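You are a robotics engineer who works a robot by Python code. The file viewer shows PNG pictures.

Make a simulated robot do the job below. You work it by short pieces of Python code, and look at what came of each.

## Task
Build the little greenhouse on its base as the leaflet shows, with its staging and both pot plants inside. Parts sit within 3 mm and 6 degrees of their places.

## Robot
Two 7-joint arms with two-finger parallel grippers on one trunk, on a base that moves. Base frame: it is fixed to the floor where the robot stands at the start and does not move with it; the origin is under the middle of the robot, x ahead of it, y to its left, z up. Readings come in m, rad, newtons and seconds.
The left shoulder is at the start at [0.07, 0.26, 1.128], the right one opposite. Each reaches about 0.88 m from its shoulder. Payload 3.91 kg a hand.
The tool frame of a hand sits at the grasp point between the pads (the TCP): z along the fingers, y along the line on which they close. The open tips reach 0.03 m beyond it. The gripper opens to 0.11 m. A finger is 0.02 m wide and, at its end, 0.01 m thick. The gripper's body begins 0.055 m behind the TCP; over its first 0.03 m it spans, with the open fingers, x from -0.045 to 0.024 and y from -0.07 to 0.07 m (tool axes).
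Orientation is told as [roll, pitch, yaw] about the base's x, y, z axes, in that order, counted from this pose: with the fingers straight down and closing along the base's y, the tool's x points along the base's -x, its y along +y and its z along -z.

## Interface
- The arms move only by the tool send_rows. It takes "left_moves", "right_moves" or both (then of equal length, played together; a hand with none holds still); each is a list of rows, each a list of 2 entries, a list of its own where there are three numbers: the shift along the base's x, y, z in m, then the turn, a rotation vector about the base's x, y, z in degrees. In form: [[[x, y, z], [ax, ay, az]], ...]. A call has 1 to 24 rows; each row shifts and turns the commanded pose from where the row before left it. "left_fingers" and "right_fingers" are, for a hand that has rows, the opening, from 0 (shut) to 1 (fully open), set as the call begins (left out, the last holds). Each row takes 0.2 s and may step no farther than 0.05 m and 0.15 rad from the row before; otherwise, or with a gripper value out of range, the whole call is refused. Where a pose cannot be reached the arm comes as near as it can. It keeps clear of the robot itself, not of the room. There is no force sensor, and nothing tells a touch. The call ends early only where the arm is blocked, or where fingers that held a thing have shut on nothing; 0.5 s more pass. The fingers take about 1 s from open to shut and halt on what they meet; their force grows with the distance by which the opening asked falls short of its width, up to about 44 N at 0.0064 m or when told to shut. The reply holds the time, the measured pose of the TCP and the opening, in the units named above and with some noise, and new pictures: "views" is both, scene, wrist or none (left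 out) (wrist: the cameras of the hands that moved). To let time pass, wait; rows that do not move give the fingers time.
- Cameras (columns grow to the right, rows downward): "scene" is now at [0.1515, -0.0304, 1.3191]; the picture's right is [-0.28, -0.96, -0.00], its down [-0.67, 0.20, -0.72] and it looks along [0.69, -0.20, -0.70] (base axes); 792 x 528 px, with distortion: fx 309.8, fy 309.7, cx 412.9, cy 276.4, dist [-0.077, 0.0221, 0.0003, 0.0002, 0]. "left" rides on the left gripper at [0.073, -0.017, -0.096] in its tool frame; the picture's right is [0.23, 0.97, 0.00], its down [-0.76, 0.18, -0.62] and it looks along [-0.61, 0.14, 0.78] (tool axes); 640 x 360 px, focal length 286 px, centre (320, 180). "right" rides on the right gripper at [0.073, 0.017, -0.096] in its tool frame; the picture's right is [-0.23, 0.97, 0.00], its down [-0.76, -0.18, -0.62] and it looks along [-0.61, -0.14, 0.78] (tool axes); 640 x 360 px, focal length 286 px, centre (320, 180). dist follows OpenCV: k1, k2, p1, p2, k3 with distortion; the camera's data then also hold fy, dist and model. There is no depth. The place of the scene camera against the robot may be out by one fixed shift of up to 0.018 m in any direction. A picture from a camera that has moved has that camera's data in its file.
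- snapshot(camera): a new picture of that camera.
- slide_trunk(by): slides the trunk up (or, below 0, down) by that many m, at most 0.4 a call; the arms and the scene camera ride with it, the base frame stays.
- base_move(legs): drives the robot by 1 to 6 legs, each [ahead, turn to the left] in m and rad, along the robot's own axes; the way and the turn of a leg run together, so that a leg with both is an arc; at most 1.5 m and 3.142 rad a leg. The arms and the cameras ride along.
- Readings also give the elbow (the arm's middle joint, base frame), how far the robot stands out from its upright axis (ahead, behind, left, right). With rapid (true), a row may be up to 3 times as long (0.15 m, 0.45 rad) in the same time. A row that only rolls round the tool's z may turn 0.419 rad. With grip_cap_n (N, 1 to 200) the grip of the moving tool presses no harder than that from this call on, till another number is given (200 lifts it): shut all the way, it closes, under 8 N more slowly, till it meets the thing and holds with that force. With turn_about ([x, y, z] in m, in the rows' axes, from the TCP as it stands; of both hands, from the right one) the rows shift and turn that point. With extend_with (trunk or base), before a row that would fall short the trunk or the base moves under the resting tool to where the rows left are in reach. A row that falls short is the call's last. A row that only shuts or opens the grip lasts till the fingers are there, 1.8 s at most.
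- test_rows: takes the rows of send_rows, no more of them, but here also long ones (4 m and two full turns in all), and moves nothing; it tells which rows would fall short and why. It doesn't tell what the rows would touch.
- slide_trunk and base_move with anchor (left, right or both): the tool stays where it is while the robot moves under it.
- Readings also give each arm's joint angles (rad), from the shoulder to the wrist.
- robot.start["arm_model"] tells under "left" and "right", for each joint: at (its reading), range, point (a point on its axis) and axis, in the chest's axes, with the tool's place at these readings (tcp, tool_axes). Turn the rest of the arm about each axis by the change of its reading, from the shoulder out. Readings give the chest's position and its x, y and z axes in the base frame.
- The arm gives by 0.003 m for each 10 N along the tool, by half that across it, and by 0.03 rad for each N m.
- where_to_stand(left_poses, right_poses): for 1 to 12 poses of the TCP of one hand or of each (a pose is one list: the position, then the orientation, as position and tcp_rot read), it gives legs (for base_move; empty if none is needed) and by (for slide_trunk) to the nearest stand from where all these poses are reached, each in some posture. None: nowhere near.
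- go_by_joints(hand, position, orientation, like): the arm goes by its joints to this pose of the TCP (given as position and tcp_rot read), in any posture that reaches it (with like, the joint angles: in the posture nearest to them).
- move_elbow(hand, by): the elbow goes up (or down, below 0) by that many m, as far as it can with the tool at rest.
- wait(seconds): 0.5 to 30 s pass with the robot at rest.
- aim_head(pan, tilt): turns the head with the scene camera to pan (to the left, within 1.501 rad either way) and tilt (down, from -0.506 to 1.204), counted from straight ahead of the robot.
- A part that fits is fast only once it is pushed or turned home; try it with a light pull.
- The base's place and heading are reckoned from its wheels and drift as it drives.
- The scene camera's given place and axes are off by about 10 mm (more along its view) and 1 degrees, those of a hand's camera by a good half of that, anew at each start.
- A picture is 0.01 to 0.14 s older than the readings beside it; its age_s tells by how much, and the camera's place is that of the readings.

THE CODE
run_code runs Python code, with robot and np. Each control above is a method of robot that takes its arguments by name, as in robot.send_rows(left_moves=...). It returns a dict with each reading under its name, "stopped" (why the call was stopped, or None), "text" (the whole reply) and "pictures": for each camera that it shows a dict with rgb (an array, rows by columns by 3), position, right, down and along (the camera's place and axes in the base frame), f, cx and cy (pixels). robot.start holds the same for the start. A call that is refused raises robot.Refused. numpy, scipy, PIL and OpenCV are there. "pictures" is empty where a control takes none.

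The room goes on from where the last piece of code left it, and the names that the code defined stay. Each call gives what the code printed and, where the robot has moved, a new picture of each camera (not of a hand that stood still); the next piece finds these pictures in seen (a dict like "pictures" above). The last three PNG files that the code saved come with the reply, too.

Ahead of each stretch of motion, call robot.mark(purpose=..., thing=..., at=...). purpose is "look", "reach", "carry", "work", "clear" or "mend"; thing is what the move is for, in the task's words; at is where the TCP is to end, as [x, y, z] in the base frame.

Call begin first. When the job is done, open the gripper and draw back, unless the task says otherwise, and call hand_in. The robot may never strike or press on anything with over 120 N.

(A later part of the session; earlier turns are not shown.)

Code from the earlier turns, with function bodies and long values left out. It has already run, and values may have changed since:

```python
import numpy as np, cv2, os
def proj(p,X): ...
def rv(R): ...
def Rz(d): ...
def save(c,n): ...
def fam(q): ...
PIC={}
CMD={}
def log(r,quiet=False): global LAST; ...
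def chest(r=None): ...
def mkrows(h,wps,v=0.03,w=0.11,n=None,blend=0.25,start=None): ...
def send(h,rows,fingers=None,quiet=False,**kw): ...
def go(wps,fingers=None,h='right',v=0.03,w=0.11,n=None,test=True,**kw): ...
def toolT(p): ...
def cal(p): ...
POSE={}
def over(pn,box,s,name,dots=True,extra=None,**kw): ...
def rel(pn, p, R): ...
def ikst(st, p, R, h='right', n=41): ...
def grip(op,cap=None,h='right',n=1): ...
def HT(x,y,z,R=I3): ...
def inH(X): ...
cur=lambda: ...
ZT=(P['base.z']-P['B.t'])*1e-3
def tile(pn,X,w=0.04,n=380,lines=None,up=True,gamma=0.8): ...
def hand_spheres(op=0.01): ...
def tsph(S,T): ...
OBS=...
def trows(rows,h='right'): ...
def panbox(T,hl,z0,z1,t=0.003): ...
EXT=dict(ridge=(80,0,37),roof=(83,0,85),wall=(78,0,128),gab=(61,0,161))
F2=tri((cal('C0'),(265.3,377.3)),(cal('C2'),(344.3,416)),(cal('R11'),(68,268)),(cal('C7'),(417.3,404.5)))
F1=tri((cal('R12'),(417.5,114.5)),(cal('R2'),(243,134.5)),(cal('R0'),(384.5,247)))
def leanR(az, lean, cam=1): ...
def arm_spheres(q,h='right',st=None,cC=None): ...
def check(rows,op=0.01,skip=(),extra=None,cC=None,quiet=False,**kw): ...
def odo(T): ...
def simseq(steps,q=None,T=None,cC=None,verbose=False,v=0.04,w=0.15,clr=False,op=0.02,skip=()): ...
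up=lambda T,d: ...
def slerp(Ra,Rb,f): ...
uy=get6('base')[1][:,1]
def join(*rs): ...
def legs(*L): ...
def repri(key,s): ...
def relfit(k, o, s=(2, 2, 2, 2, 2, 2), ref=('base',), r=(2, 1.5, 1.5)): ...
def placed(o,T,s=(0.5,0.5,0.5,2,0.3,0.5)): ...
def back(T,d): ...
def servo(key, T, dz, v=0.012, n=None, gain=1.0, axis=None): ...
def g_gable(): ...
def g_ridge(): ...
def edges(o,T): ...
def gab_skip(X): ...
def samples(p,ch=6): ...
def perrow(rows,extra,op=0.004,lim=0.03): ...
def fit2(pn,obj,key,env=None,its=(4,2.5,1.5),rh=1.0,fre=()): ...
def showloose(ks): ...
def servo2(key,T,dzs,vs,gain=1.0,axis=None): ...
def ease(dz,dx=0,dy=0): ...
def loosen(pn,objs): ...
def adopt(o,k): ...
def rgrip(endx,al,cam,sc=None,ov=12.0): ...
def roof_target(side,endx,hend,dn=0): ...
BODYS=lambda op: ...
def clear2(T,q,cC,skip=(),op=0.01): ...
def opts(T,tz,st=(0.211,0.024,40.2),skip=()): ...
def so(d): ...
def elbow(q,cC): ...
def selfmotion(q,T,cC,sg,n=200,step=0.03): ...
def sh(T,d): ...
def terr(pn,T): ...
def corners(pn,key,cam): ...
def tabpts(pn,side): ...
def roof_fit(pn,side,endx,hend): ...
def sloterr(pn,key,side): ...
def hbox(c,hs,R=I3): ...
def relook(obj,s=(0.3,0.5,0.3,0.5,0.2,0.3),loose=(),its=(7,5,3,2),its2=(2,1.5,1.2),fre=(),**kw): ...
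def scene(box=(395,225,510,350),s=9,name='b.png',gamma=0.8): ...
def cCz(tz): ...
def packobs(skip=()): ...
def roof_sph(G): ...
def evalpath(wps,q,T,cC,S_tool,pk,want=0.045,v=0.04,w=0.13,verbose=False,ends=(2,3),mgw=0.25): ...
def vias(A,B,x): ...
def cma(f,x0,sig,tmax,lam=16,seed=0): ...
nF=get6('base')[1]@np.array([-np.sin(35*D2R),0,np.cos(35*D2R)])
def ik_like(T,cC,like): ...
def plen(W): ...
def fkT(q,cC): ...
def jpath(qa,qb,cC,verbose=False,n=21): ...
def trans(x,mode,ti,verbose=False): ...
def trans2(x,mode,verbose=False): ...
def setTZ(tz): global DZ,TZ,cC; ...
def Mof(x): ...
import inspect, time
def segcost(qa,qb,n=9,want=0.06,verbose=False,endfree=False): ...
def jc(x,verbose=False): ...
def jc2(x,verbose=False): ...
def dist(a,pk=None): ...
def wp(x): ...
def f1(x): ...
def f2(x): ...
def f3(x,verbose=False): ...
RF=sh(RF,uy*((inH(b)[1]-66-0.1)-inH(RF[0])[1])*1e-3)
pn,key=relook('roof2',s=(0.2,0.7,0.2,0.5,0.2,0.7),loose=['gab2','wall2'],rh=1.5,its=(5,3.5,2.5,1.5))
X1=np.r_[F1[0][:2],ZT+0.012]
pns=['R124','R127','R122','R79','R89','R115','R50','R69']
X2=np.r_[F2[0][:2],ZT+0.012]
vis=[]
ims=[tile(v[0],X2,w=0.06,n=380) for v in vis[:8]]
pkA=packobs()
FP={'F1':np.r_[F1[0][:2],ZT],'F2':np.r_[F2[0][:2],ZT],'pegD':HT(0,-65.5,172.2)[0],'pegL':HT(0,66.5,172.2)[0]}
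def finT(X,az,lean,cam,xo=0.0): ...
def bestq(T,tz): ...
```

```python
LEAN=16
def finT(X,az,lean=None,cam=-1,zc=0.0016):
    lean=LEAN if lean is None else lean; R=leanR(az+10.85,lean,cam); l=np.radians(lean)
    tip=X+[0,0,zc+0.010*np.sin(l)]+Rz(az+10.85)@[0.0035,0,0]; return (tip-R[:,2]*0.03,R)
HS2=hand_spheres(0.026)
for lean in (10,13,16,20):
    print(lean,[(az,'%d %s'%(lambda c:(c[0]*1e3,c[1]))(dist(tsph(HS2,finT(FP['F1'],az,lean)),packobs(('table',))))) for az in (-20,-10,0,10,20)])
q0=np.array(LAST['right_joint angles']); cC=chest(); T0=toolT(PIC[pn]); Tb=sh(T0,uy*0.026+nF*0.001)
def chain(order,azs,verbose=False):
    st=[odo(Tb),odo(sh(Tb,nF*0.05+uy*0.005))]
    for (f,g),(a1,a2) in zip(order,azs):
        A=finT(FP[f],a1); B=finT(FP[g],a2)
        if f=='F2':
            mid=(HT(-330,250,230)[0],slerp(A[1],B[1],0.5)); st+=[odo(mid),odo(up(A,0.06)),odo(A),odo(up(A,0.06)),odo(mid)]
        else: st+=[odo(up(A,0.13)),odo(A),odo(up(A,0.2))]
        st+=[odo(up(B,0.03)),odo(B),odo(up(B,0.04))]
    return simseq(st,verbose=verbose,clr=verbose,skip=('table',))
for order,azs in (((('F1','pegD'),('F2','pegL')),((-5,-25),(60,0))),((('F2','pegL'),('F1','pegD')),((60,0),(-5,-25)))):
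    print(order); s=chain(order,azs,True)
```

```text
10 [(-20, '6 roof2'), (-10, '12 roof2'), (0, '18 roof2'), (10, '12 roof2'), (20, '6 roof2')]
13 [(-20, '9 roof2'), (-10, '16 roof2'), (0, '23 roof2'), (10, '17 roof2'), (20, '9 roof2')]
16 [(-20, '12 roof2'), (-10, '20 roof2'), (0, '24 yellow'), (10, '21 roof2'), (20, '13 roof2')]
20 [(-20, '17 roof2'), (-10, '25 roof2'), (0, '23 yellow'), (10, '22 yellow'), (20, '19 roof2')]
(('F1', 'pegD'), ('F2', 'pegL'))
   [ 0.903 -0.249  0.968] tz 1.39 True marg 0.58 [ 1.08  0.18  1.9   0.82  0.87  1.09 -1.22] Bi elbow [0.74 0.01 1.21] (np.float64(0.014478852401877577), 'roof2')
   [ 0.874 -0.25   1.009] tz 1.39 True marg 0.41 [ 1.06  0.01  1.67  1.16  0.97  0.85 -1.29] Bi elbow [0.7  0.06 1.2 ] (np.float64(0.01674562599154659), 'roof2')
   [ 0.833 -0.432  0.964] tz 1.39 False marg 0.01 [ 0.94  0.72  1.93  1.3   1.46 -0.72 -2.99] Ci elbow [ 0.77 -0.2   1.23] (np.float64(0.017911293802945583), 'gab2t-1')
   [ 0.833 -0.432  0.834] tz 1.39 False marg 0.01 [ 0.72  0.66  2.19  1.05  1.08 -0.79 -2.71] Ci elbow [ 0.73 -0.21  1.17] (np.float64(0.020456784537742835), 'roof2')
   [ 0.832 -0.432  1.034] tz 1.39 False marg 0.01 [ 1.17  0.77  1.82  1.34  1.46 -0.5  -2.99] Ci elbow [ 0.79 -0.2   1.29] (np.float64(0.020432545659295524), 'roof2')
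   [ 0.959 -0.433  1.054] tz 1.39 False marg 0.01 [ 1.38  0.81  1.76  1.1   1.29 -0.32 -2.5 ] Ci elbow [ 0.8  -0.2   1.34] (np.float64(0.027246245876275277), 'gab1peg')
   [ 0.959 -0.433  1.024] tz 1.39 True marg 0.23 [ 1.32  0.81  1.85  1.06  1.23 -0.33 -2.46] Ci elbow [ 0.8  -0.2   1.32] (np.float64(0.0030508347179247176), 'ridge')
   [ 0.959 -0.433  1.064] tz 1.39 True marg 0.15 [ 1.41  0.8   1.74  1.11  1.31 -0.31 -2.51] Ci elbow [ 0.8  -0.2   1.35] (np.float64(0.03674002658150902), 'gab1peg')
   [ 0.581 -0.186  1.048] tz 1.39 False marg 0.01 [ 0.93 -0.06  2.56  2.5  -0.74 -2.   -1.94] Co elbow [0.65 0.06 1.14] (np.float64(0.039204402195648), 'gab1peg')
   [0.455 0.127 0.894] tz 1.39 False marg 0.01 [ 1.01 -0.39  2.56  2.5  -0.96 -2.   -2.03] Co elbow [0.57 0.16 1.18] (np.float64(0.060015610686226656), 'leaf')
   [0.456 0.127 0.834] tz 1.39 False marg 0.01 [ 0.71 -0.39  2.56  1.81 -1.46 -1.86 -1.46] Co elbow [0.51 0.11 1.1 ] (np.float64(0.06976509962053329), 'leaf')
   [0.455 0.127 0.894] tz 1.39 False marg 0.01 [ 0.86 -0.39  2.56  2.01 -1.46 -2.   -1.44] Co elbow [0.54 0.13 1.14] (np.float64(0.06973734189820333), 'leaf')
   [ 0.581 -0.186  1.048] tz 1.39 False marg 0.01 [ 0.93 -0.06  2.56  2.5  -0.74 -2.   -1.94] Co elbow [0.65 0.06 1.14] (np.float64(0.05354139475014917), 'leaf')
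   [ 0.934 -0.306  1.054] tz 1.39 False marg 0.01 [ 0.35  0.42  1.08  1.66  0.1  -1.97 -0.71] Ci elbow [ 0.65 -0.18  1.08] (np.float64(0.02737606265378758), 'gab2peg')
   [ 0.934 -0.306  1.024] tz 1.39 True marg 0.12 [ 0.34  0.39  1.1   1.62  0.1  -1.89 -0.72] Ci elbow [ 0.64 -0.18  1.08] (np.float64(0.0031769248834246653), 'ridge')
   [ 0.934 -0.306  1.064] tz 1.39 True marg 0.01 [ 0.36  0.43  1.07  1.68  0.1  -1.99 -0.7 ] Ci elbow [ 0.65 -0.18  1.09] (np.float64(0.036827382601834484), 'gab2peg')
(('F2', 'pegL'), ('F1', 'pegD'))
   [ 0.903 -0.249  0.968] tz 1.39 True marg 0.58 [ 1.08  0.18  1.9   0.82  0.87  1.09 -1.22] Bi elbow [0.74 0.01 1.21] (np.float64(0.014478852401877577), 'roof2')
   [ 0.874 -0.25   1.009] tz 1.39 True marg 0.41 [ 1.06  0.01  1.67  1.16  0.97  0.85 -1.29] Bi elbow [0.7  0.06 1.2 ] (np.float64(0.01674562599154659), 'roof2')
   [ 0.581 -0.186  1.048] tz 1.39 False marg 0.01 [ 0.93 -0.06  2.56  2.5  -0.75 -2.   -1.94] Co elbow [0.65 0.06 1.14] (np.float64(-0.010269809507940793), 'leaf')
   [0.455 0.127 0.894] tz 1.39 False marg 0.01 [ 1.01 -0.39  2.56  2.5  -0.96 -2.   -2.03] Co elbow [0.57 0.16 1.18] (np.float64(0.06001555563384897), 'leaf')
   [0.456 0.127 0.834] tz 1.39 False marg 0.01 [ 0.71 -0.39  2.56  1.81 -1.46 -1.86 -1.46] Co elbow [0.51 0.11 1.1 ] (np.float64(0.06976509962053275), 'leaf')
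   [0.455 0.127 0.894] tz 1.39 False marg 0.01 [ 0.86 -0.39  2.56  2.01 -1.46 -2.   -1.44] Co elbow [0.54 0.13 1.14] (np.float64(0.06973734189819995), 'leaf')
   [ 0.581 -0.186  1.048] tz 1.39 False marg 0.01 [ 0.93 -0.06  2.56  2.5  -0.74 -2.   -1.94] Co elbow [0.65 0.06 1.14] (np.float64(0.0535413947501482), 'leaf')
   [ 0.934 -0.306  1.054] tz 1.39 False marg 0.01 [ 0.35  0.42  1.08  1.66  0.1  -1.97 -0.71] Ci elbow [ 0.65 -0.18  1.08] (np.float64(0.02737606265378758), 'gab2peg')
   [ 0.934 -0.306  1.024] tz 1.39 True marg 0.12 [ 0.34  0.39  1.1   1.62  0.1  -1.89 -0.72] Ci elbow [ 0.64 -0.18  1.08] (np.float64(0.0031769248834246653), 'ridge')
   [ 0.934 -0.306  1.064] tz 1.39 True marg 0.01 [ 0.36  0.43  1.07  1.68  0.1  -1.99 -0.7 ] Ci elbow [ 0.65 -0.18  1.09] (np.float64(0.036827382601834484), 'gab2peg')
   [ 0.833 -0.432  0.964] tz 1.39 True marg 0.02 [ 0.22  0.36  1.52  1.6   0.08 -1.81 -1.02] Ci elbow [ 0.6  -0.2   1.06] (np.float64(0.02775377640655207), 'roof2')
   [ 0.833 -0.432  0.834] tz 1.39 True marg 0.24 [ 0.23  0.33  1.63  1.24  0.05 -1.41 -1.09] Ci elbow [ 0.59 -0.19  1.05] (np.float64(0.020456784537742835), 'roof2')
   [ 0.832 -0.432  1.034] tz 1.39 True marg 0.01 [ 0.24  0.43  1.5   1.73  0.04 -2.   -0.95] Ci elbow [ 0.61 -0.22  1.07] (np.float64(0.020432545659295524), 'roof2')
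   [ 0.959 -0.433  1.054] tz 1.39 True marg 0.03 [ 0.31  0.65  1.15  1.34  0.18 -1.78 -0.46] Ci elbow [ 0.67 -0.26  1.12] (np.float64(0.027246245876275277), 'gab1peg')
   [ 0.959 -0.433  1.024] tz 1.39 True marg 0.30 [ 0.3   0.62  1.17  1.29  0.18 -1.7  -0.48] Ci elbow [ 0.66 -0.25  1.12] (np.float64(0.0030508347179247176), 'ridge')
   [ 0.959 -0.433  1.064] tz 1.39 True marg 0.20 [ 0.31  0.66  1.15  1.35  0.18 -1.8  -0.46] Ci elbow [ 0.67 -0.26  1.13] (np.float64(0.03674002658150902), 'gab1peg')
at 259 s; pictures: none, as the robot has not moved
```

```python
LEAN=20
for nm,az in (('F1',0),('F2',45),('F2',90),('pegD',-30),('pegL',-30),('pegL',10)):
    T=finT(FP[nm],az); print(nm,az)
    L=[t for t in ikst((0.211,0.0245,40.4,1.39),*odo(T),n=13) if t[0]>0.12 and t[1][1]<1.57]
    for mg,q,e in sorted(L,key=lambda t:(fam(t[1])[0],t[1][0])): print('   ',round(mg,2),q.round(2),inH(e).round(0),fam(q),'%d %s'%(lambda c:(c[0]*1e3,c[1]))(dist(arm_spheres(q,cC=cC),pkA)))
import os; print(os.cpu_count())
try:
    import numba; print('numba')
except Exception as e: print(e)
```

```text
F1 0
    0.34 [-0.81  1.23 -0.12  1.24 -0.24  0.01  1.65] [-356.  -12.  459.] Bo 101 roof2
    0.53 [-0.62  1.37 -0.6   1.25  0.    0.03  1.89] [-316.   -3.  481.] Bi 101 roof2
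    0.86 [ 0.19  1.43 -1.7   1.24  0.24  0.01  2.12] [-274.   17.  490.] Bi 101 roof2
    0.36 [-0.8   1.07  0.18  1.22 -0.48 -0.06  1.41] [-393.   -9.  426.] Co 101 roof2
    0.46 [-0.69  0.9   0.47  1.17 -0.72 -0.2   1.13] [-423.    8.  382.] Co 101 roof2
    0.5 [-0.5   0.7   0.83  1.11 -0.97 -0.47  0.77] [-437.   50.  322.] Co 101 roof2
    0.5 [-0.01  0.42  1.62  1.11 -0.97 -1.2  -0.14] [-381.  174.  239.] Co 101 roof2
    0.67 [ 0.12  0.37  1.73  1.17 -0.72 -1.34 -0.5 ] [-356.  208.  232.] Co 101 roof2
    0.62 [ 0.19  0.34  1.76  1.22 -0.48 -1.39 -0.77] [-339.  227.  231.] Co 101 roof2
    0.6 [ 0.24  0.33  1.76  1.24 -0.24 -1.41 -1.02] [-326.  239.  233.] Co 101 roof2
    0.59 [ 0.28  0.33  1.75  1.25  0.   -1.42 -1.25] [-313.  245.  236.] Ci 94 leaf
    0.6 [ 0.32  0.34  1.74  1.24  0.24 -1.41 -1.49] [-300.  248.  242.] Ci 85 leaf
    0.62 [ 0.36  0.37  1.74  1.22  0.48 -1.39 -1.73] [-285.  246.  251.] Ci 77 leaf
    0.67 [ 0.42  0.42  1.77  1.17  0.72 -1.34 -2.01] [-265.  240.  265.] Ci 70 leaf
    0.5 [ 0.52  0.5   1.89  1.11  0.97 -1.2  -2.37] [-235.  225.  292.] Ci 66 leaf
F2 45
    0.21 [-0.5  -0.2  -0.57  1.97  0.97 -1.02 -0.88] [-645.  335.  237.] Ci 169 table
    0.26 [-0.3   0.08 -0.94  1.95  1.21 -1.14 -0.6 ] [-548.  283.  205.] Ci 169 table
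    0.26 [ 0.29  0.36 -1.8   1.95  1.21 -1.41  0.32] [-331.  288.  221.] Ci 91 leaf
    0.5 [ 0.34  0.4  -1.83  1.97  0.97 -1.43  0.59] [-309.  285.  230.] Ci 78 leaf
    0.53 [ 0.37  0.43 -1.82  1.98  0.72 -1.43  0.82] [-296.  281.  237.] Ci 70 leaf
    0.52 [ 0.39  0.45 -1.79  1.99  0.48 -1.44  1.03] [-288.  277.  242.] Ci 66 leaf
    0.52 [ 0.4   0.46 -1.75  2.    0.24 -1.44  1.23] [-282.  275.  246.] Ci 64 leaf
    0.51 [ 0.4   0.47 -1.69  2.    0.   -1.44  1.43] [-279.  275.  248.] Ci 62 leaf
    0.52 [ 0.41  0.46 -1.64  2.   -0.24 -1.44  1.62] [-277.  278.  248.] Co 60 leaf
    0.52 [ 0.41  0.45 -1.6   1.99 -0.48 -1.44  1.83] [-276.  285.  247.] Co 57 leaf
    0.53 [ 0.42  0.42 -1.56  1.98 -0.72 -1.43  2.04] [-276.  295.  246.] Co 55 leaf
    0.5 [ 0.45  0.39 -1.55  1.97 -0.97 -1.43  2.27] [-274.  311.  246.] Co 54 leaf
    0.26 [ 0.49  0.34 -1.58  1.95 -1.21 -1.41  2.54] [-268.  334.  249.] Co 51 leaf
    0.18 [ 1.   -0.06 -2.37  1.95 -1.21 -1.14 -2.83] [-223.  521.  350.] Co 75 leaf
F2 90
    0.14 [-0.52 -0.26 -0.16  2.01  0.   -1.34 -1.07] [-653.  346.  242.] Ci 162 leaf
    0.22 [-0.5  -0.19 -0.16  2.01 -0.24 -1.34 -0.78] [-636.  323.  233.] Co 158 table
    0.3 [-0.47 -0.1  -0.18  2.01 -0.48 -1.32 -0.47] [-611.  300.  223.] Co 154 table
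    0.44 [-0.39  0.04 -0.27  2.   -0.72 -1.3  -0.07] [-564.  270.  211.] Co 151 leaf
    0.52 [ 0.31  0.54 -1.31  2.   -0.72 -1.08  1.06] [-288.  241.  251.] Co 81 leaf
    0.51 [ 0.79  0.46 -2.    2.01 -0.48 -1.    1.46] [-186.  327.  317.] Co 19 leaf
pegD -30
    0.12 [ 2.66  1.3   2.44  1.36 -0.24  0.12  2.7 ] [-233.   41.  635.] Bo 155 wall
    0.26 [-0.56  1.22  0.71  1.17 -1.21 -0.44  1.87] [-322.   -1.  466.] Co 155 wall
    0.35 [ 0.28  0.58  1.17  1.36  0.24 -1.66 -0.44] [-270.  179.  287.] Ci 117 leaf
    0.35 [ 0.28  0.57  1.23  1.37  0.   -1.66 -0.26] [-271.  180.  286.] Ci 117 leaf
    0.26 [ 0.29  0.71  1.42  1.17 -1.21 -1.61  0.76] [-265.  139.  316.] Co 152 leaf
    0.35 [ 0.29  0.59  1.11  1.34  0.48 -1.66 -0.63] [-266.  177.  291.] Ci 117 leaf
    0.35 [ 0.29  0.58  1.29  1.36 -0.24 -1.66 -0.07] [-271.  178.  287.] Co 119 leaf
    0.35 [ 0.3   0.59  1.34  1.34 -0.48 -1.66  0.11] [-269.  174.  290.] Co 121 leaf
    0.36 [ 0.3   0.65  1.42  1.25 -0.97 -1.64  0.52] [-265.  156.  305.] Co 136 leaf
    0.36 [ 0.3   0.62  1.38  1.3  -0.72 -1.65  0.31] [-267.  167.  296.] Co 127 leaf
    0.36 [ 0.3   0.62  1.05  1.3   0.72 -1.65 -0.82] [-259.  174.  297.] Ci 117 leaf
    0.36 [ 0.33  0.64  1.    1.25  0.97 -1.64 -1.03] [-249.  172.  307.] Ci 116 leaf
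    0.26 [ 0.39  0.67  0.97  1.17  1.21 -1.61 -1.27] [-234.  170.  320.] Ci 113 leaf
    0.26 [ 1.28  0.74  1.81  1.17  1.21 -0.44 -2.39] [-116.  213.  492.] Ci 135 wall
    0.38 [ 1.55  0.82  2.03  1.25  0.97 -0.18 -2.62] [-114.  193.  553.] Ci 154 wall
    0.17 [ 1.77  0.91  2.19  1.3   0.72 -0.02 -2.83] [-127.  166.  597.] Ci 155 wall
pegL -30
    0.26 [-0.53  1.35  0.39  1.6  -1.21 -0.47  2.46] [-292.    5.  497.] Co 155 wall
    0.15 [ 0.12  0.54  0.63  1.64  0.97 -1.85 -0.55] [-310.  180.  262.] Ci 109 leaf
    0.18 [ 0.14  0.49  0.73  1.67  0.72 -1.83 -0.41] [-312.  197.  253.] Ci 105 leaf
    0.2 [ 0.16  0.44  0.82  1.69  0.48 -1.81 -0.27] [-312.  212.  247.] Ci 102 leaf
    0.21 [ 0.19  0.4   0.91  1.71  0.24 -1.8  -0.14] [-310.  226.  244.] Ci 100 leaf
    0.21 [ 0.23  0.37  1.    1.71  0.   -1.8  -0.  ] [-304.  239.  242.] Ci 92 leaf
    0.21 [ 0.27  0.35  1.08  1.71 -0.24 -1.8   0.14] [-296.  251.  244.] Co 81 leaf
    0.2 [ 0.32  0.34  1.17  1.69 -0.48 -1.81  0.27] [-285.  260.  247.] Co 71 leaf
    0.18 [ 0.38  0.34  1.26  1.67 -0.72 -1.83  0.41] [-271.  267.  253.] Co 60 leaf
    0.15 [ 0.44  0.34  1.34  1.64 -0.97 -1.85  0.55] [-256.  273.  262.] Co 49 leaf
    0.26 [ 1.37  0.39  1.8   1.6   1.21 -0.47 -2.46] [-95. 346. 497.] Ci 133 wall
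    0.41 [ 1.57  0.46  2.    1.64  0.97 -0.34 -2.59] [-87. 326. 558.] Ci 143 wall
    0.27 [ 1.75  0.55  2.18  1.67  0.72 -0.24 -2.73] [-91. 293. 609.] Ci 151 wall
    0.13 [ 1.91  0.67  2.33  1.69  0.48 -0.17 -2.87] [-104.  249.  648.] Ci 156 wall
pegL 10
    0.17 [2.15 0.95 2.39 1.62 0.48 0.01 2.48] [-150.  146.  664.] Bi 164 wall
    0.17 [-0.99  1.35  0.75  1.56 -0.97 -0.16  1.66] [-317.  -11.  519.] Co 164 wall
    0.26 [-0.59  1.21  0.65  1.51 -1.21 -0.3   1.53] [-328.   -2.  462.] Co 164 wall
    0.12 [ 0.41  0.35  1.24  1.63  0.   -1.89 -0.94] [-260.  268.  261.] Ci 54 leaf
    0.12 [ 1.58  0.65  2.02  1.51  1.21 -0.3   2.88] [-95. 257. 562.] Ci 157 wall
    0.25 [ 1.78  0.74  2.17  1.56  0.97 -0.16  2.75] [-105.  225.  610.] Ci 164 wall
    0.27 [ 1.96  0.84  2.29  1.59  0.72 -0.06  2.61] [-124.  187.  644.] Ci 164 wall
2
No module named 'numba'
at 259 s; pictures: none, as the robot has not moved
```

```python
def x_from(A,B,Ms):
    k=len(Ms); x=[]
    for j,M in enumerate(Ms):
        f=(j+1)/(k+1); x+=list((M[0]-A[0]-(B[0]-A[0])*f)/0.1)+list(rv(M[1]@slerp(A[1],B[1],f).T)/0.4)
    return np.array(x)
pkN=packobs(('stag','red','purple','gift','wall1')+tuple(k for k in OBS if k[:3]=='gab' and k[4:5] in('s','a','t')))
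def planleg(A,qa,B,qb,tmax=30,ends=(2,2),want=0.04,S=None,k=2,x0=None,wq=0.5,sig=0.25):
    S=HS2 if S is None else S; qb=ik_like(B,cC,qb)
    if x0 is None: x0=x_from(A,B,[fkT(qa+(qb-qa)*(j+1)/(k+1),cC) for j in range(k)])
    def f(x):
        W_=vias(A,B,x)+[B]; c,q=evalpath(W_,qa,A,cC,S,pkN,ends=ends,want=want,mgw=0.22); return c+4*plen([A]+W_)+wq*np.abs(q-qb)[[0,1,2,5]].sum()
    x=cma(f,x0,sig,tmax); c,q=evalpath(vias(A,B,x)+[B],qa,A,cC,S,pkN,ends=ends,want=want,verbose=True); return x,q
sA=simseq([odo(Tb)]); TF1=finT(FP['F1'],0); HF1=back(TF1,0.055)
xA,qA=planleg(odo(Tb),sA['q'],odo(HF1),[0.36,0.37,1.74,1.3,0.48,-1.39,-1.73],60,ends=(2,1),want=0.035)
```

```text
gens 135 best 2.27
0 [-39. 123. 160.] [ 1.09  0.14  1.84  0.92  0.92  0.99 -1.24] True m0.54 tool 11 roof2 arm 47 wall
1 [-68. 115. 184.] [ 1.1   0.09  1.73  1.15  1.03  0.8  -1.34] True m0.44 tool 23 roof2 arm 59 wall
2 [-94. 107. 204.] [ 1.12  0.07  1.68  1.31  1.09  0.68 -1.45] True m0.37 tool 49 roof2 arm 71 wall
3 [-104.   99.  204.] [ 1.07  0.    1.61  1.47  1.05  0.49 -1.58] True m0.41 tool 49 leaf arm 78 leaf
4 [-109.   91.  198.] [ 1.01 -0.05  1.57  1.6   1.    0.3  -1.68] True m0.36 tool 42 leaf arm 68 leaf
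5 [-114.   84.  192.] [ 0.97 -0.08  1.56  1.71  0.94  0.12 -1.76] True m0.32 tool 47 roof2 arm 58 leaf
6 [-119.   76.  186.] [ 0.93 -0.1   1.56  1.8   0.9  -0.07 -1.83] True m0.30 tool 44 roof2 arm 51 leaf
7 [-123.   68.  180.] [ 0.88 -0.11  1.57  1.88  0.85 -0.26 -1.87] True m0.29 tool 40 roof2 arm 43 leaf
8 [-128.   60.  174.] [ 0.84 -0.11  1.6   1.94  0.8  -0.46 -1.9 ] True m0.29 tool 38 roof2 arm 37 leaf
9 [-133.   52.  168.] [ 0.78 -0.1   1.62  1.99  0.75 -0.66 -1.91] True m0.30 tool 36 roof2 arm 35 leaf
10 [-138.   45.  163.] [ 0.72 -0.09  1.65  2.02  0.66 -0.85 -1.86] True m0.31 tool 36 roof2 arm 39 leaf
11 [-142.   36.  156.] [ 0.64 -0.08  1.7   2.03  0.47 -1.04 -1.71] True m0.32 tool 37 roof2 arm 54 leaf
12 [-145.   25.  144.] [ 0.61 -0.03  1.77  1.99  0.34 -1.18 -1.66] True m0.38 tool 37 roof2 arm 63 leaf
13 [-147.   10.  128.] [ 0.5   0.05  1.68  1.9   0.54 -1.31 -1.73] True m0.45 tool 40 roof2 arm 65 leaf
14 [-148.   -5.  110.] [ 0.4   0.13  1.62  1.79  0.62 -1.42 -1.74] True m0.53 tool 50 roof2 arm 71 leaf
15 [-150.  -20.   93.] [ 0.34  0.21  1.61  1.65  0.63 -1.51 -1.73] True m0.50 tool 56 pink arm 75 leaf
16 [-151.  -35.   75.] [ 0.3   0.3   1.62  1.49  0.61 -1.57 -1.73] True m0.43 tool 40 yellow arm 84 leaf
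17 [-152.  -41.   68.] [ 0.29  0.34  1.62  1.42  0.6  -1.59 -1.73] True m0.41 tool 32 yellow arm 90 leaf
at 259 s; pictures: none, as the robot has not moved
```

```python
exec(inspect.getsource(evalpath).replace("40*max(0,min(want,0.04)-d2[0])","25*max(0,(0.055 if d2[1]!='wall' else 0.04)-d2[0])"))
Tb=sh(T0,uy*0.034+nF*0.001); sA=simseq([odo(Tb)]); HF1=back(TF1,0.062)
xA,qA=planleg(odo(Tb),sA['q'],odo(HF1),[0.3,0.34,1.64,1.4,0.48,-1.55,-1.6],70,ends=(3,2),want=0.048,x0=xA)
```

```text
gens 139 best 2.53
0 [-38. 129. 161.] [ 1.09  0.14  1.85  0.92  0.93  1.01 -1.24] True m0.54 tool 17 roof2 arm 46 wall
1 [-64. 116. 186.] [ 1.11  0.1   1.74  1.12  1.04  0.82 -1.36] True m0.43 tool 24 roof2 arm 54 wall
2 [-89. 103. 211.] [ 1.14  0.1   1.68  1.28  1.12  0.7  -1.5 ] True m0.35 tool 50 roof2 arm 63 wall
3 [-109.   92.  229.] [ 1.14  0.1   1.63  1.41  1.16  0.6  -1.64] True m0.31 tool 53 ridge arm 76 wall
4 [-116.   83.  230.] [ 1.08  0.02  1.55  1.57  1.1   0.42 -1.76] True m0.37 tool 57 leaf arm 82 leaf
5 [-121.   76.  228.] [ 1.02 -0.03  1.52  1.7   1.03  0.25 -1.85] True m0.37 tool 60 leaf arm 70 leaf
6 [-127.   68.  226.] [ 0.97 -0.07  1.51  1.81  0.97  0.07 -1.91] True m0.33 tool 67 leaf arm 62 leaf
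7 [-132.   61.  225.] [ 0.92 -0.1   1.51  1.91  0.91 -0.11 -1.95] True m0.30 tool 83 leaf arm 58 leaf
8 [-138.   53.  223.] [ 0.86 -0.12  1.51  2.    0.85 -0.3  -1.97] True m0.28 tool 84 roof2 arm 57 leaf
9 [-143.   45.  221.] [ 0.8  -0.13  1.53  2.07  0.78 -0.49 -1.95] True m0.27 tool 85 roof2 arm 55 leaf
10 [-148.   38.  220.] [ 0.71 -0.14  1.55  2.12  0.69 -0.68 -1.87] True m0.26 tool 87 roof2 arm 55 leaf
11 [-153.   30.  217.] [ 0.58 -0.15  1.55  2.16  0.53 -0.86 -1.68] True m0.25 tool 87 roof2 arm 65 leaf
12 [-156.   21.  206.] [ 0.49 -0.13  1.57  2.15  0.39 -1.   -1.52] True m0.27 tool 80 roof2 arm 82 leaf
13 [-156.   12.  187.] [ 0.47 -0.06  1.59  2.09  0.45 -1.14 -1.58] True m0.34 tool 66 roof2 arm 83 leaf
14 [-156.    2.  166.] [ 0.43  0.01  1.58  2.01  0.55 -1.26 -1.65] True m0.41 tool 54 roof2 arm 81 leaf
15 [-155.   -8.  145.] [ 0.37  0.08  1.55  1.92  0.62 -1.37 -1.67] True m0.48 tool 49 roof2 arm 82 leaf
16 [-155.  -17.  125.] [ 0.33  0.15  1.56  1.8   0.63 -1.47 -1.67] True m0.54 tool 51 roof2 arm 82 leaf
17 [-155.  -27.  104.] [ 0.3   0.22  1.58  1.67  0.61 -1.55 -1.68] True m0.46 tool 59 roof2 arm 83 leaf
18 [-154.  -37.   83.] [ 0.28  0.3   1.6   1.52  0.59 -1.6  -1.69] True m0.40 tool 40 yellow arm 88 leaf
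19 [-154.  -41.   75.] [ 0.27  0.33  1.61  1.45  0.58 -1.62 -1.69] True m0.39 tool 34 yellow arm 92 leaf
at 259 s; pictures: none, as the robot has not moved
```

```python
s=simseq([odo(TF1),odo(back(TF1,0.03))],qA,odo(HF1),verbose=True)
TD=finT(FP['pegD'],-30)
xB,qB=planleg(odo(back(TF1,0.03)),s['q'],odo(up(TD,0.03)),[0.3,0.6,1.1,1.3,0.5,-1.66,-0.6],15,ends=(3,2),want=0.03)
TF2=finT(FP['F2'],80); HF2=back(TF2,0.05)
xC,qC=planleg(odo(up(TD,0.04)),qB,odo(HF2),[-0.4,0.0,-0.3,2.1,-0.2,-1.4,-0.5],35,ends=(2,2),want=0.05)
TL=finT(FP['pegL'],-50)
xD,qD=planleg(odo(HF2),qC,odo(up(TL,0.03)),[0.16,0.44,0.82,1.69,0.48,-1.75,-0.27],35,ends=(2,2),want=0.05)
```

```text
[ 0.831 -0.433  0.834] tz 1.39 True marg 0.44 [ 0.36  0.37  1.74  1.21  0.5  -1.38 -1.75] Ci elbow [ 0.63 -0.18  1.07] 
   [ 0.821 -0.435  0.862] tz 1.39 True marg 0.51 [ 0.33  0.35  1.68  1.33  0.55 -1.5  -1.74] Ci elbow [ 0.62 -0.18  1.06] 
gens 60 best 1.54
0 [-140.  -43.   60.] [ 0.32  0.34  1.64  1.38  0.58 -1.52 -1.72] True m0.49 tool 27 yellow arm 82 leaf
1 [-134.  -49.   98.] [ 0.3   0.34  1.56  1.49  0.64 -1.58 -1.67] True m0.43 tool 40 roof2 arm 86 leaf
2 [-127.  -54.  137.] [ 0.26  0.35  1.47  1.58  0.7  -1.63 -1.59] True m0.38 tool 23 roof2 arm 95 leaf
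3 [-118.  -59.  173.] [ 0.21  0.38  1.37  1.66  0.75 -1.67 -1.5 ] True m0.33 tool 34 roof2 arm 108 leaf
4 [-94. -59. 200.] [ 0.16  0.46  1.23  1.63  0.83 -1.74 -1.3 ] True m0.26 tool 42 roof2 arm 127 leaf
5 [-60. -61. 216.] [ 0.17  0.55  1.1   1.52  0.88 -1.76 -1.12] True m0.25 tool 34 ridge arm 136 leaf
6 [-23. -63. 231.] [ 0.24  0.65  0.99  1.38  0.91 -1.76 -0.97] True m0.25 tool 24 gab1peg arm 136 leaf
7 [ -9. -64. 236.] [ 0.28  0.68  0.95  1.31  0.92 -1.75 -0.92] True m0.26 tool 28 gab1peg arm 134 leaf
gens 60 best 4.76
0 [-21. -57. 243.] [ 0.2   0.66  0.94  1.42  0.94 -1.79 -0.93] True m0.22 tool 36 gab1peg arm 145 leaf
1 [-53. -41. 233.] [ 0.08  0.57  0.94  1.62  0.96 -1.79 -0.98] True m0.22 tool 40 ridge arm 158 leaf
2 [-85. -24. 223.] [-0.02  0.47  0.95  1.79  0.96 -1.75 -1.05] True m0.26 tool 53 roof2 arm 165 leaf
3 [-117.   -7.  213.] [-0.08  0.35  0.97  1.94  0.96 -1.68 -1.15] True m0.33 tool 63 roof2 arm 149 leaf
4 [-148.   10.  203.] [-0.06  0.2   1.04  2.06  0.95 -1.58 -1.35] True m0.43 tool 73 roof2 arm 136 leaf
5 [-174.   29.  187.] [-0.1   0.11  1.03  2.13  0.92 -1.55 -1.42] True m0.38 tool 83 roof2 arm 133 leaf
6 [-197.   51.  168.] [-0.26  0.11  0.9   2.16  0.88 -1.59 -1.28] True m0.35 tool 93 pink arm 139 leaf
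7 [-219.   73.  148.] [-0.38  0.11  0.78  2.18  0.82 -1.62 -1.15] True m0.33 tool 75 pink arm 146 leaf
8 [-240.   95.  129.] [-0.49  0.13  0.66  2.2   0.75 -1.65 -1.04] True m0.32 tool 72 pink arm 153 leaf
9 [-262.  117.  109.] [-0.57  0.15  0.55  2.2   0.68 -1.67 -0.92] True m0.32 tool 68 pink arm 152 leaf
10 [-284.  139.   89.] [-0.62  0.18  0.43  2.19  0.61 -1.7  -0.82] True m0.31 tool 70 table arm 138 leaf
11 [-304.  164.   73.] [-0.66  0.22  0.32  2.18  0.54 -1.73 -0.73] True m0.27 tool 54 table arm 122 leaf
12 [-314.  200.   70.] [-0.67  0.18  0.26  2.23  0.52 -1.7  -0.74] True m0.28 tool 51 table arm 125 leaf
13 [-323.  238.   69.] [-0.68  0.16  0.18  2.27  0.48 -1.67 -0.72] True m0.24 tool 51 table arm 131 leaf
14 [-332.  277.   68.] [-0.69  0.15  0.1   2.31  0.44 -1.64 -0.69] True m0.21 tool 51 table arm 140 leaf
15 [-341.  315.   67.] [-0.69  0.14  0.01  2.33  0.38 -1.61 -0.66] True m0.19 tool 51 table arm 152 leaf
16 [-350.  353.   67.] [-0.68  0.13 -0.07  2.33  0.32 -1.58 -0.61] True m0.18 tool 51 table arm 162 leaf
17 [-359.  392.   66.] [-0.66  0.13 -0.15  2.33  0.25 -1.55 -0.57] True m0.18 tool 50 table arm 171 leaf
18 [-368.  430.   65.] [-0.63  0.13 -0.23  2.32  0.18 -1.52 -0.52] True m0.20 tool 50 table arm 179 leaf
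19 [-376.  468.   65.] [-0.59  0.12 -0.3   2.29  0.12 -1.49 -0.49] True m0.22 tool 49 table arm 186 leaf
20 [-385.  507.   64.] [-0.55  0.1  -0.37  2.26  0.08 -1.45 -0.49] True m0.26 tool 49 table arm 192 leaf
21 [-394.  545.   63.] [-0.52  0.06 -0.41  2.21  0.04 -1.42 -0.52] True m0.30 tool 49 table arm 196 table
22 [-398.  560.   63.] [-0.51  0.03 -0.42  2.19  0.03 -1.41 -0.55] True m0.32 tool 48 table arm 194 table
gens 60 best 6.85
0 [-395.  545.   63.] [-0.53  0.01 -0.37  2.21  0.03 -1.43 -0.58] True m0.30 tool 48 table arm 195 leaf
1 [-386.  506.   63.] [-0.59 -0.04 -0.25  2.25  0.06 -1.47 -0.67] True m0.26 tool 48 table arm 188 leaf
2 [-378.  468.   63.] [-0.62 -0.07 -0.15  2.29  0.12 -1.52 -0.76] True m0.23 tool 48 table arm 180 leaf
3 [-370.  429.   64.] [-0.63 -0.09 -0.05  2.31  0.19 -1.58 -0.83] True m0.21 tool 49 table arm 171 leaf
4 [-362.  391.   64.] [-0.63 -0.09  0.04  2.32  0.25 -1.63 -0.89] True m0.20 tool 49 table arm 161 leaf
5 [-354.  352.   64.] [-0.63 -0.07  0.12  2.32  0.31 -1.68 -0.93] True m0.20 tool 50 table arm 150 leaf
6 [-345.  314.   64.] [-0.61 -0.05  0.2   2.3   0.36 -1.73 -0.96] True m0.21 tool 49 leaf arm 138 leaf
7 [-337.  277.   65.] [-0.6  -0.01  0.28  2.28  0.39 -1.78 -0.96] True m0.23 tool 49 leaf arm 125 leaf
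8 [-326.  248.   71.] [-0.59  0.01  0.34  2.27  0.42 -1.79 -0.95] True m0.21 tool 56 table arm 123 leaf
9 [-312.  227.   82.] [-0.58  0.02  0.4   2.28  0.46 -1.78 -0.91] True m0.23 tool 66 table arm 128 leaf
10 [-298.  208.   94.] [-0.57  0.04  0.44  2.29  0.49 -1.77 -0.85] True m0.22 tool 77 table arm 133 leaf
11 [-284.  189.  106.] [-0.56  0.06  0.49  2.3   0.51 -1.76 -0.78] True m0.22 tool 74 leaf arm 137 leaf
12 [-269.  170.  117.] [-0.55  0.09  0.52  2.3   0.52 -1.76 -0.7 ] True m0.22 tool 73 leaf arm 142 leaf
13 [-255.  150.  129.] [-0.54  0.13  0.56  2.29  0.53 -1.75 -0.6 ] True m0.22 tool 77 leaf arm 146 leaf
14 [-241.  131.  141.] [-0.53  0.17  0.58  2.28  0.54 -1.74 -0.49] True m0.23 tool 86 leaf arm 149 leaf
15 [-227.  112.  152.] [-0.53  0.21  0.61  2.26  0.53 -1.73 -0.37] True m0.25 tool 95 pink arm 151 leaf
16 [-213.   93.  164.] [-0.53  0.27  0.62  2.24  0.53 -1.72 -0.24] True m0.27 tool 95 pink arm 154 leaf
17 [-197.   75.  176.] [-0.54  0.33  0.62  2.21  0.52 -1.72 -0.09] True m0.29 tool 98 roof2 arm 156 leaf
18 [-171.   65.  187.] [-0.48  0.39  0.64  2.16  0.53 -1.76 -0.  ] True m0.25 tool 78 roof2 arm 150 leaf
19 [-135.   65.  198.] [-0.35  0.45  0.65  2.08  0.55 -1.83  0.02] True m0.17 tool 61 roof2 arm 129 leaf
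20 [-97.  67. 209.] [-0.23  0.5   0.64  1.99  0.57 -1.89  0.06] True m0.12 tool 48 roof2 arm 117 leaf
21 [-60.  68. 221.] [-0.1   0.55  0.63  1.88  0.59 -1.92  0.11] True m0.09 tool 31 gab2peg arm 117 leaf
22 [-22.  69. 232.] [ 0.03  0.58  0.61  1.76  0.6  -1.93  0.15] True m0.08 tool 21 gab2peg arm 124 leaf
23 [ -7.  70. 236.] [ 0.08  0.6   0.6   1.71  0.61 -1.93  0.17] True m0.08 tool 28 gab2peg arm 125 leaf
at 259 s; pictures: none, as the robot has not moved
```

```python
pn=cur(); w1=rel(pn,*sh(T0,uy*0.034+nF*0.003)); rows,_=mkrows('right',[w1],v=0.009); check(rows,0.014,skip=('roof2',))
robot.mark(purpose='clear',thing='front roof panel',at=w1[0].tolist())
grip(0.014)
go([w1],v=0.009)
placed('roof2',RF,s=(0.5,0.7,0.5,0.7,0.3,0.5))
pn,_=relook(None,loose=['gab2','ridge','wall2'],fre=['roof2P.'],its=(5,3.5,2.5,1.5)); E=sloterr(pn,'roof2P',-1)
over(pn,(230,0,530,260),4.5,'a.png',gamma=0.6); scene((385,275,500,360),9)
```

```text
rows 5 {'wall': (42, 0), 'wall2': (12, 0), 'gab2': (12, 0), 'ridge': (11, 0), 'gab2s+1': (16, 0), 'gab2a+1': (23, 0), 'gab2t+1': (45, 0), 'gab2s-1': (6, 0), 'gab2a-1': (10, 0), 'gab2t-1': (10, 0), 'gab2peg': (32, 0), 'roof1': (23, 0), 'easel': (32, 4), 'flowers': (29, 1)} ok True marg 0.57 end q [ 1.08  0.16  1.9   0.82  0.87  1.1  -1.22]
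t 259.7 R [ 0.9104 -0.2749  0.9666] [-72.19 -30.42 -21.94] op 0.0138 q [ 1.06  0.23  1.9   0.77  0.85  1.08 -1.25] chest [0.211, 0.0245, 1.3912]
   meas-cmd mm [-0.7 -0.8 -0.1] deg [-0.33 -0.03 -0.23]
t 261.0 R [ 0.9023 -0.2395  0.9709] [-72.19 -30.42 -21.94] op 0.0138 q [ 1.09  0.16  1.9   0.82  0.88  1.1  -1.22] chest [0.2111, 0.0246, 1.3912]
   meas-cmd mm [-0.5  1.7  1.4] deg [-0.3  -0.09 -0.22]
R136 {'base': (5, 0.11), 'roof1': (28, 0.12), 'roof2': (35, 0.1), 'wall1': (94, 0.1), 'wall2': (25, 0.12), 'gab2': (73, 0.12)} 
   tool [-23.81 138.21 150.6 ] est-cmd [-0.65  2.35 -0.27] [-0.29 -0.08 -0.23]
   gab2LR136. [0.68, -0.07, 0.12, 0.27, 0.05, 0.13]
   ridgeLR136. [-0.0, 0.06, 0.03, -0.03, -0.04, 0.17]
   wall2LR136. [0.01, 0.01, 0.0, 0.32, -0.0, 0.01]
  slot-tab (s,y,n): door end [-0.16 -0.62 -0.3 ] left end [ 0.12  0.29 -0.02] pitch err -0.07
at 261 s; pictures: scene, right, a.png, b.png
```

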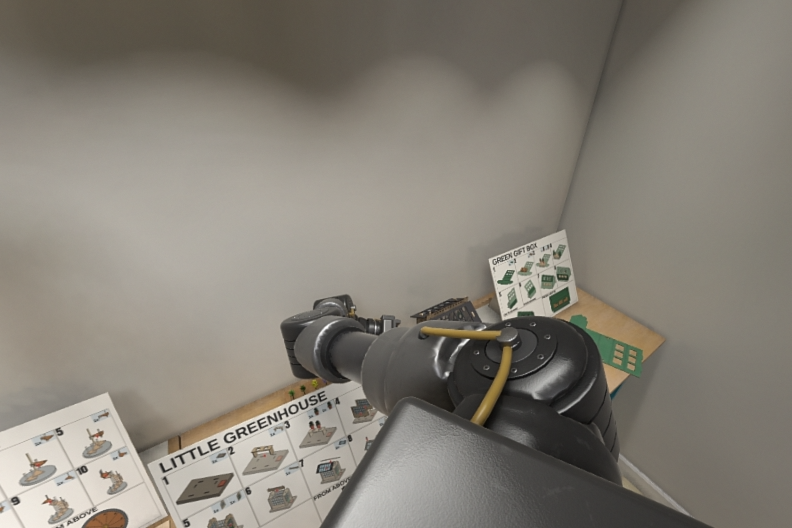

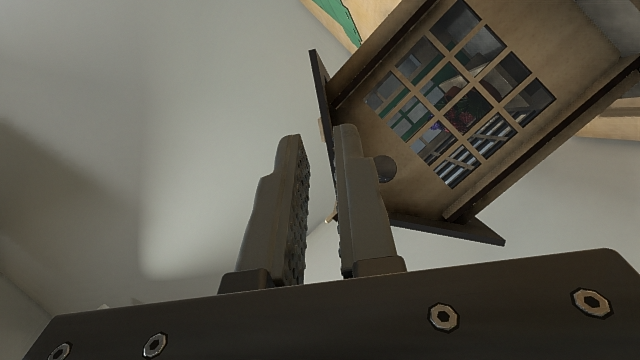

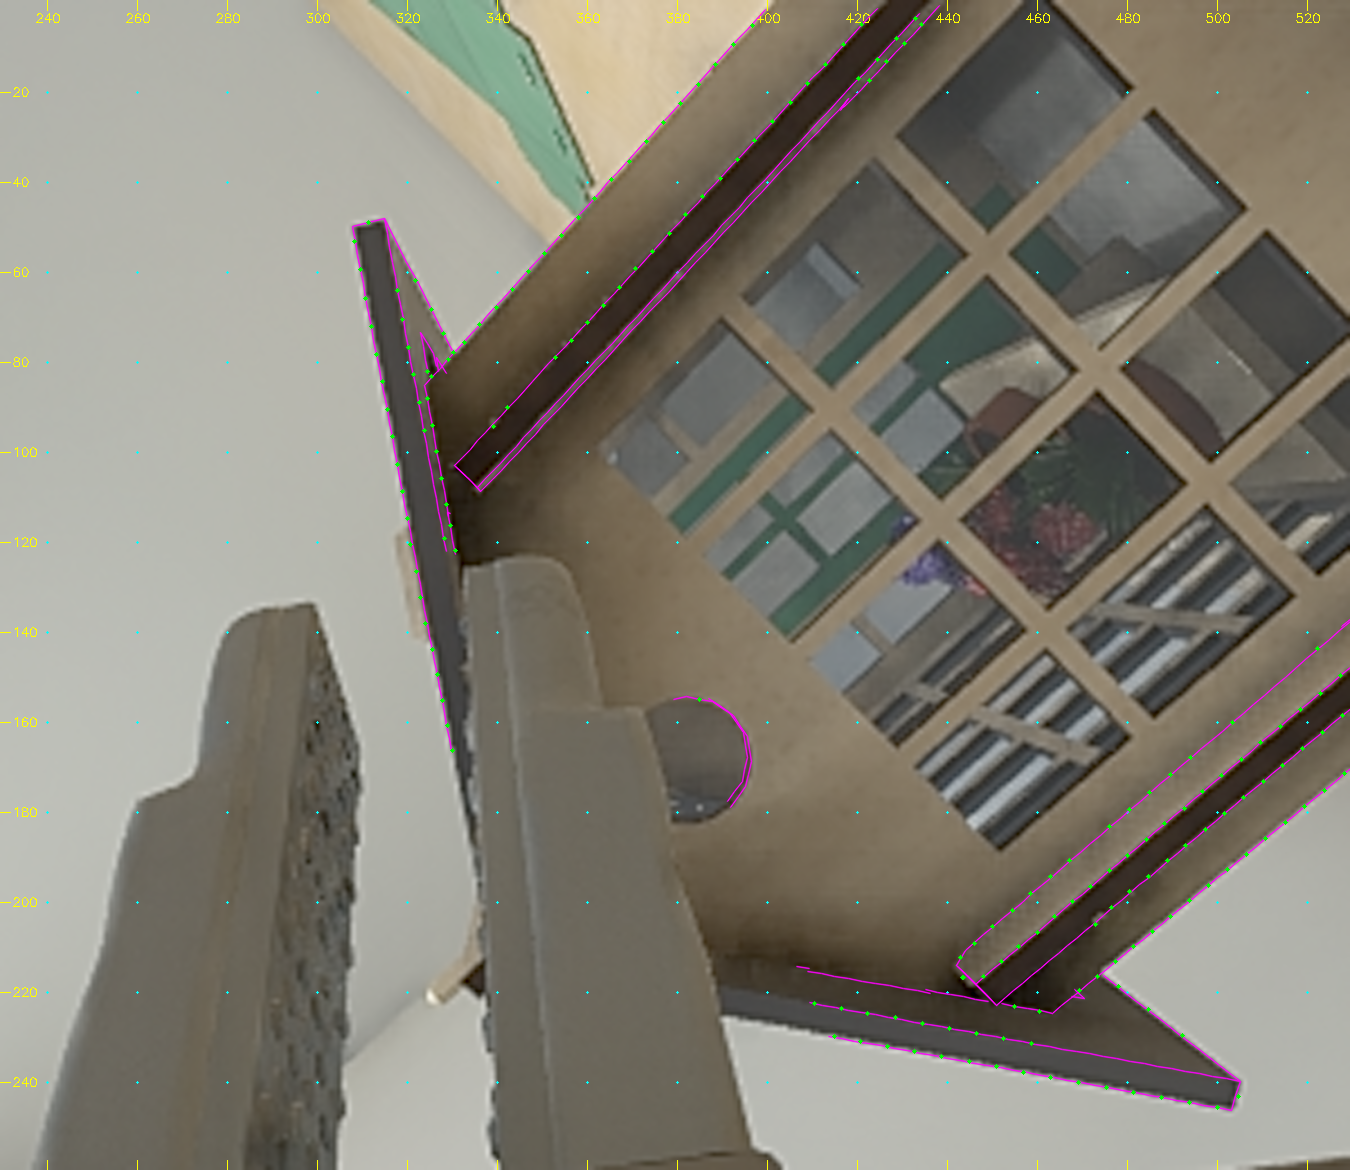

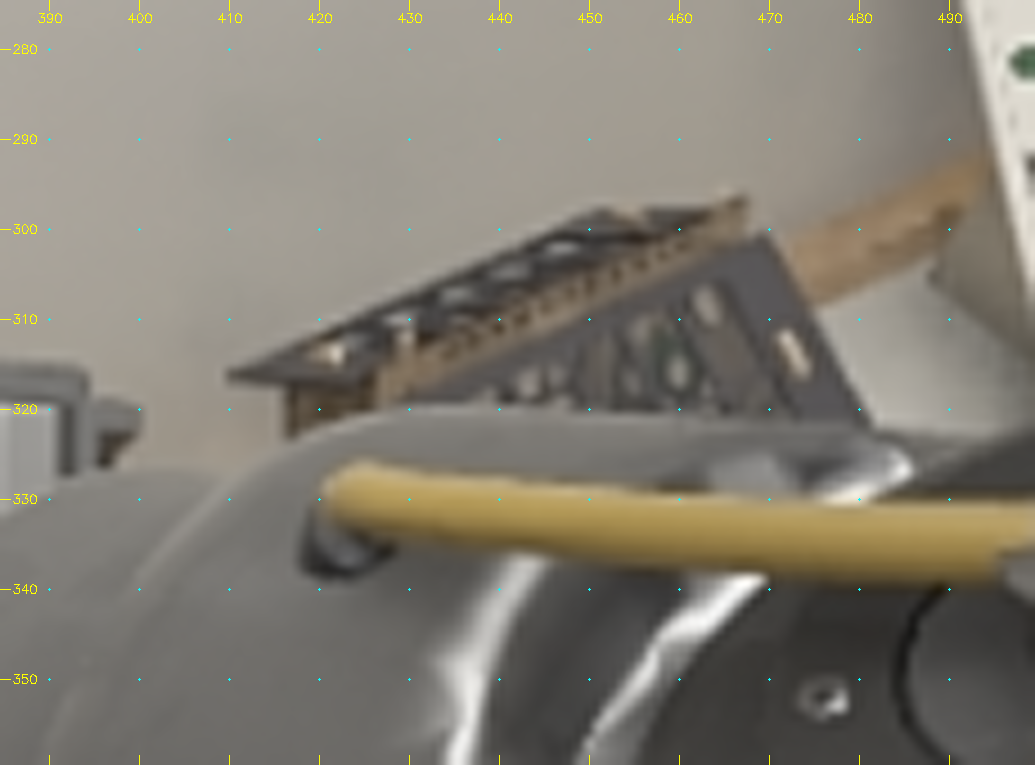

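```python
OBS['roof2']=panbox(POSE['roof2P'](None),*EXT['roof'])
A_=CMD['right']; B_=odo(HF1); V=vias(odo(Tb),B_,xA)
w0=(A_[0]+nF*0.05-uy*0.008,slerp(A_[1],V[0][1],0.4))
rows,_=mkrows('right',[w0]+V+[B_],0.035,0.125); check(rows,0.028); c=perrow(rows,None,0.028,lim=0.05); ok=trows(rows); print(ok)
assert ok and len(rows)<=24 and c[1:].min()>0.028
robot.mark(purpose='reach',thing='first finial',at=odo(TF1)[0].tolist())
send('right',rows,0.028); print(inH(LAST['right_elbow']).round(0))
pn,_=relook(None,env=['base','wall2','gab1','gab2']); over(pn,(0,0,640,360),2.5,'a.png',gamma=0.7)
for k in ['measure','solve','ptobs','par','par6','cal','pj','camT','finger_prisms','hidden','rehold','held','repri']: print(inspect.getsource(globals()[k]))
```

```text
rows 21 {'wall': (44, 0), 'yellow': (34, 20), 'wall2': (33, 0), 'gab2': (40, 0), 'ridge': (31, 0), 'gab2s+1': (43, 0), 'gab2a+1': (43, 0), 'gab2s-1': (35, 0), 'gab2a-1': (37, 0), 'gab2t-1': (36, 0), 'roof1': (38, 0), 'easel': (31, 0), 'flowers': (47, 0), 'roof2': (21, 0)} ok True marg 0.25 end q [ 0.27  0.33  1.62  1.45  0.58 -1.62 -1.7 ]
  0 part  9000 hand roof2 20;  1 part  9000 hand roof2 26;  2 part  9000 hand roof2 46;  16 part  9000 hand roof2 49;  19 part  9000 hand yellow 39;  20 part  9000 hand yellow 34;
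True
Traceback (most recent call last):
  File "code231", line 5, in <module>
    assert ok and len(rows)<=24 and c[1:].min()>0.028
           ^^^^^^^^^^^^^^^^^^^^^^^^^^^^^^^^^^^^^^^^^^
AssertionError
at 261 s; pictures: scene
```

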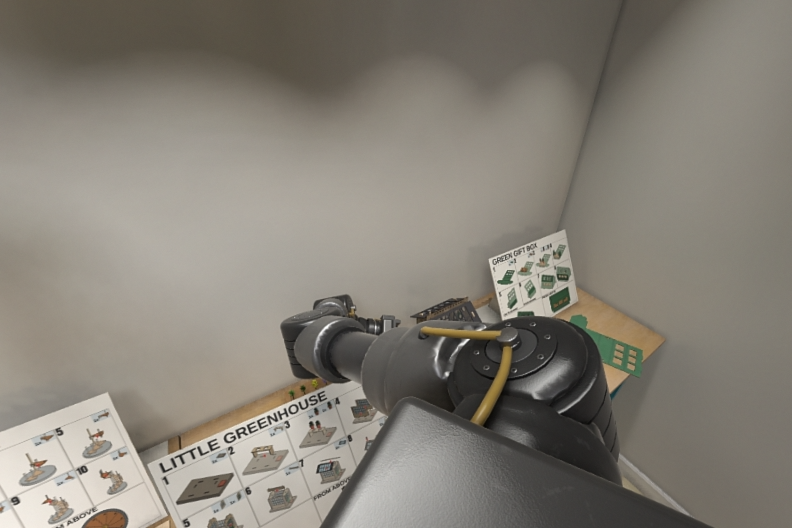

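```python
robot.mark(purpose='reach',thing='first finial',at=odo(TF1)[0].tolist())
send('right',rows,0.028); print(inH(LAST['right_elbow']).round(0))
pn,_=relook(None,env=['base','wall2','gab1','gab2']); over(pn,(0,0,640,360),2.5,'a.png',gamma=0.7)
```

```text
t 265.8 R [ 0.8096 -0.4376  0.8904] [  0.06 -20.05  10.6 ] op 0.0281 q [ 0.27  0.33  1.61  1.45  0.61 -1.62 -1.72] chest [0.211, 0.0249, 1.3911]
   meas-cmd mm [-0.5 -0.3 -1.2] deg [-0.03  0.01 -0.17]
[-309.  246.  238.]
R137 {'base': (69, 0.23), 'wall2': (101, 0.18), 'gab1': (45, 0.3), 'gab2': (49, 0.19)} 
   tool [-152.54  -37.55   71.76] est-cmd [-1.11  1.24 -2.01] [-0.15 -0.02 -0.23]
at 266 s; pictures: scene, right, a.png
```

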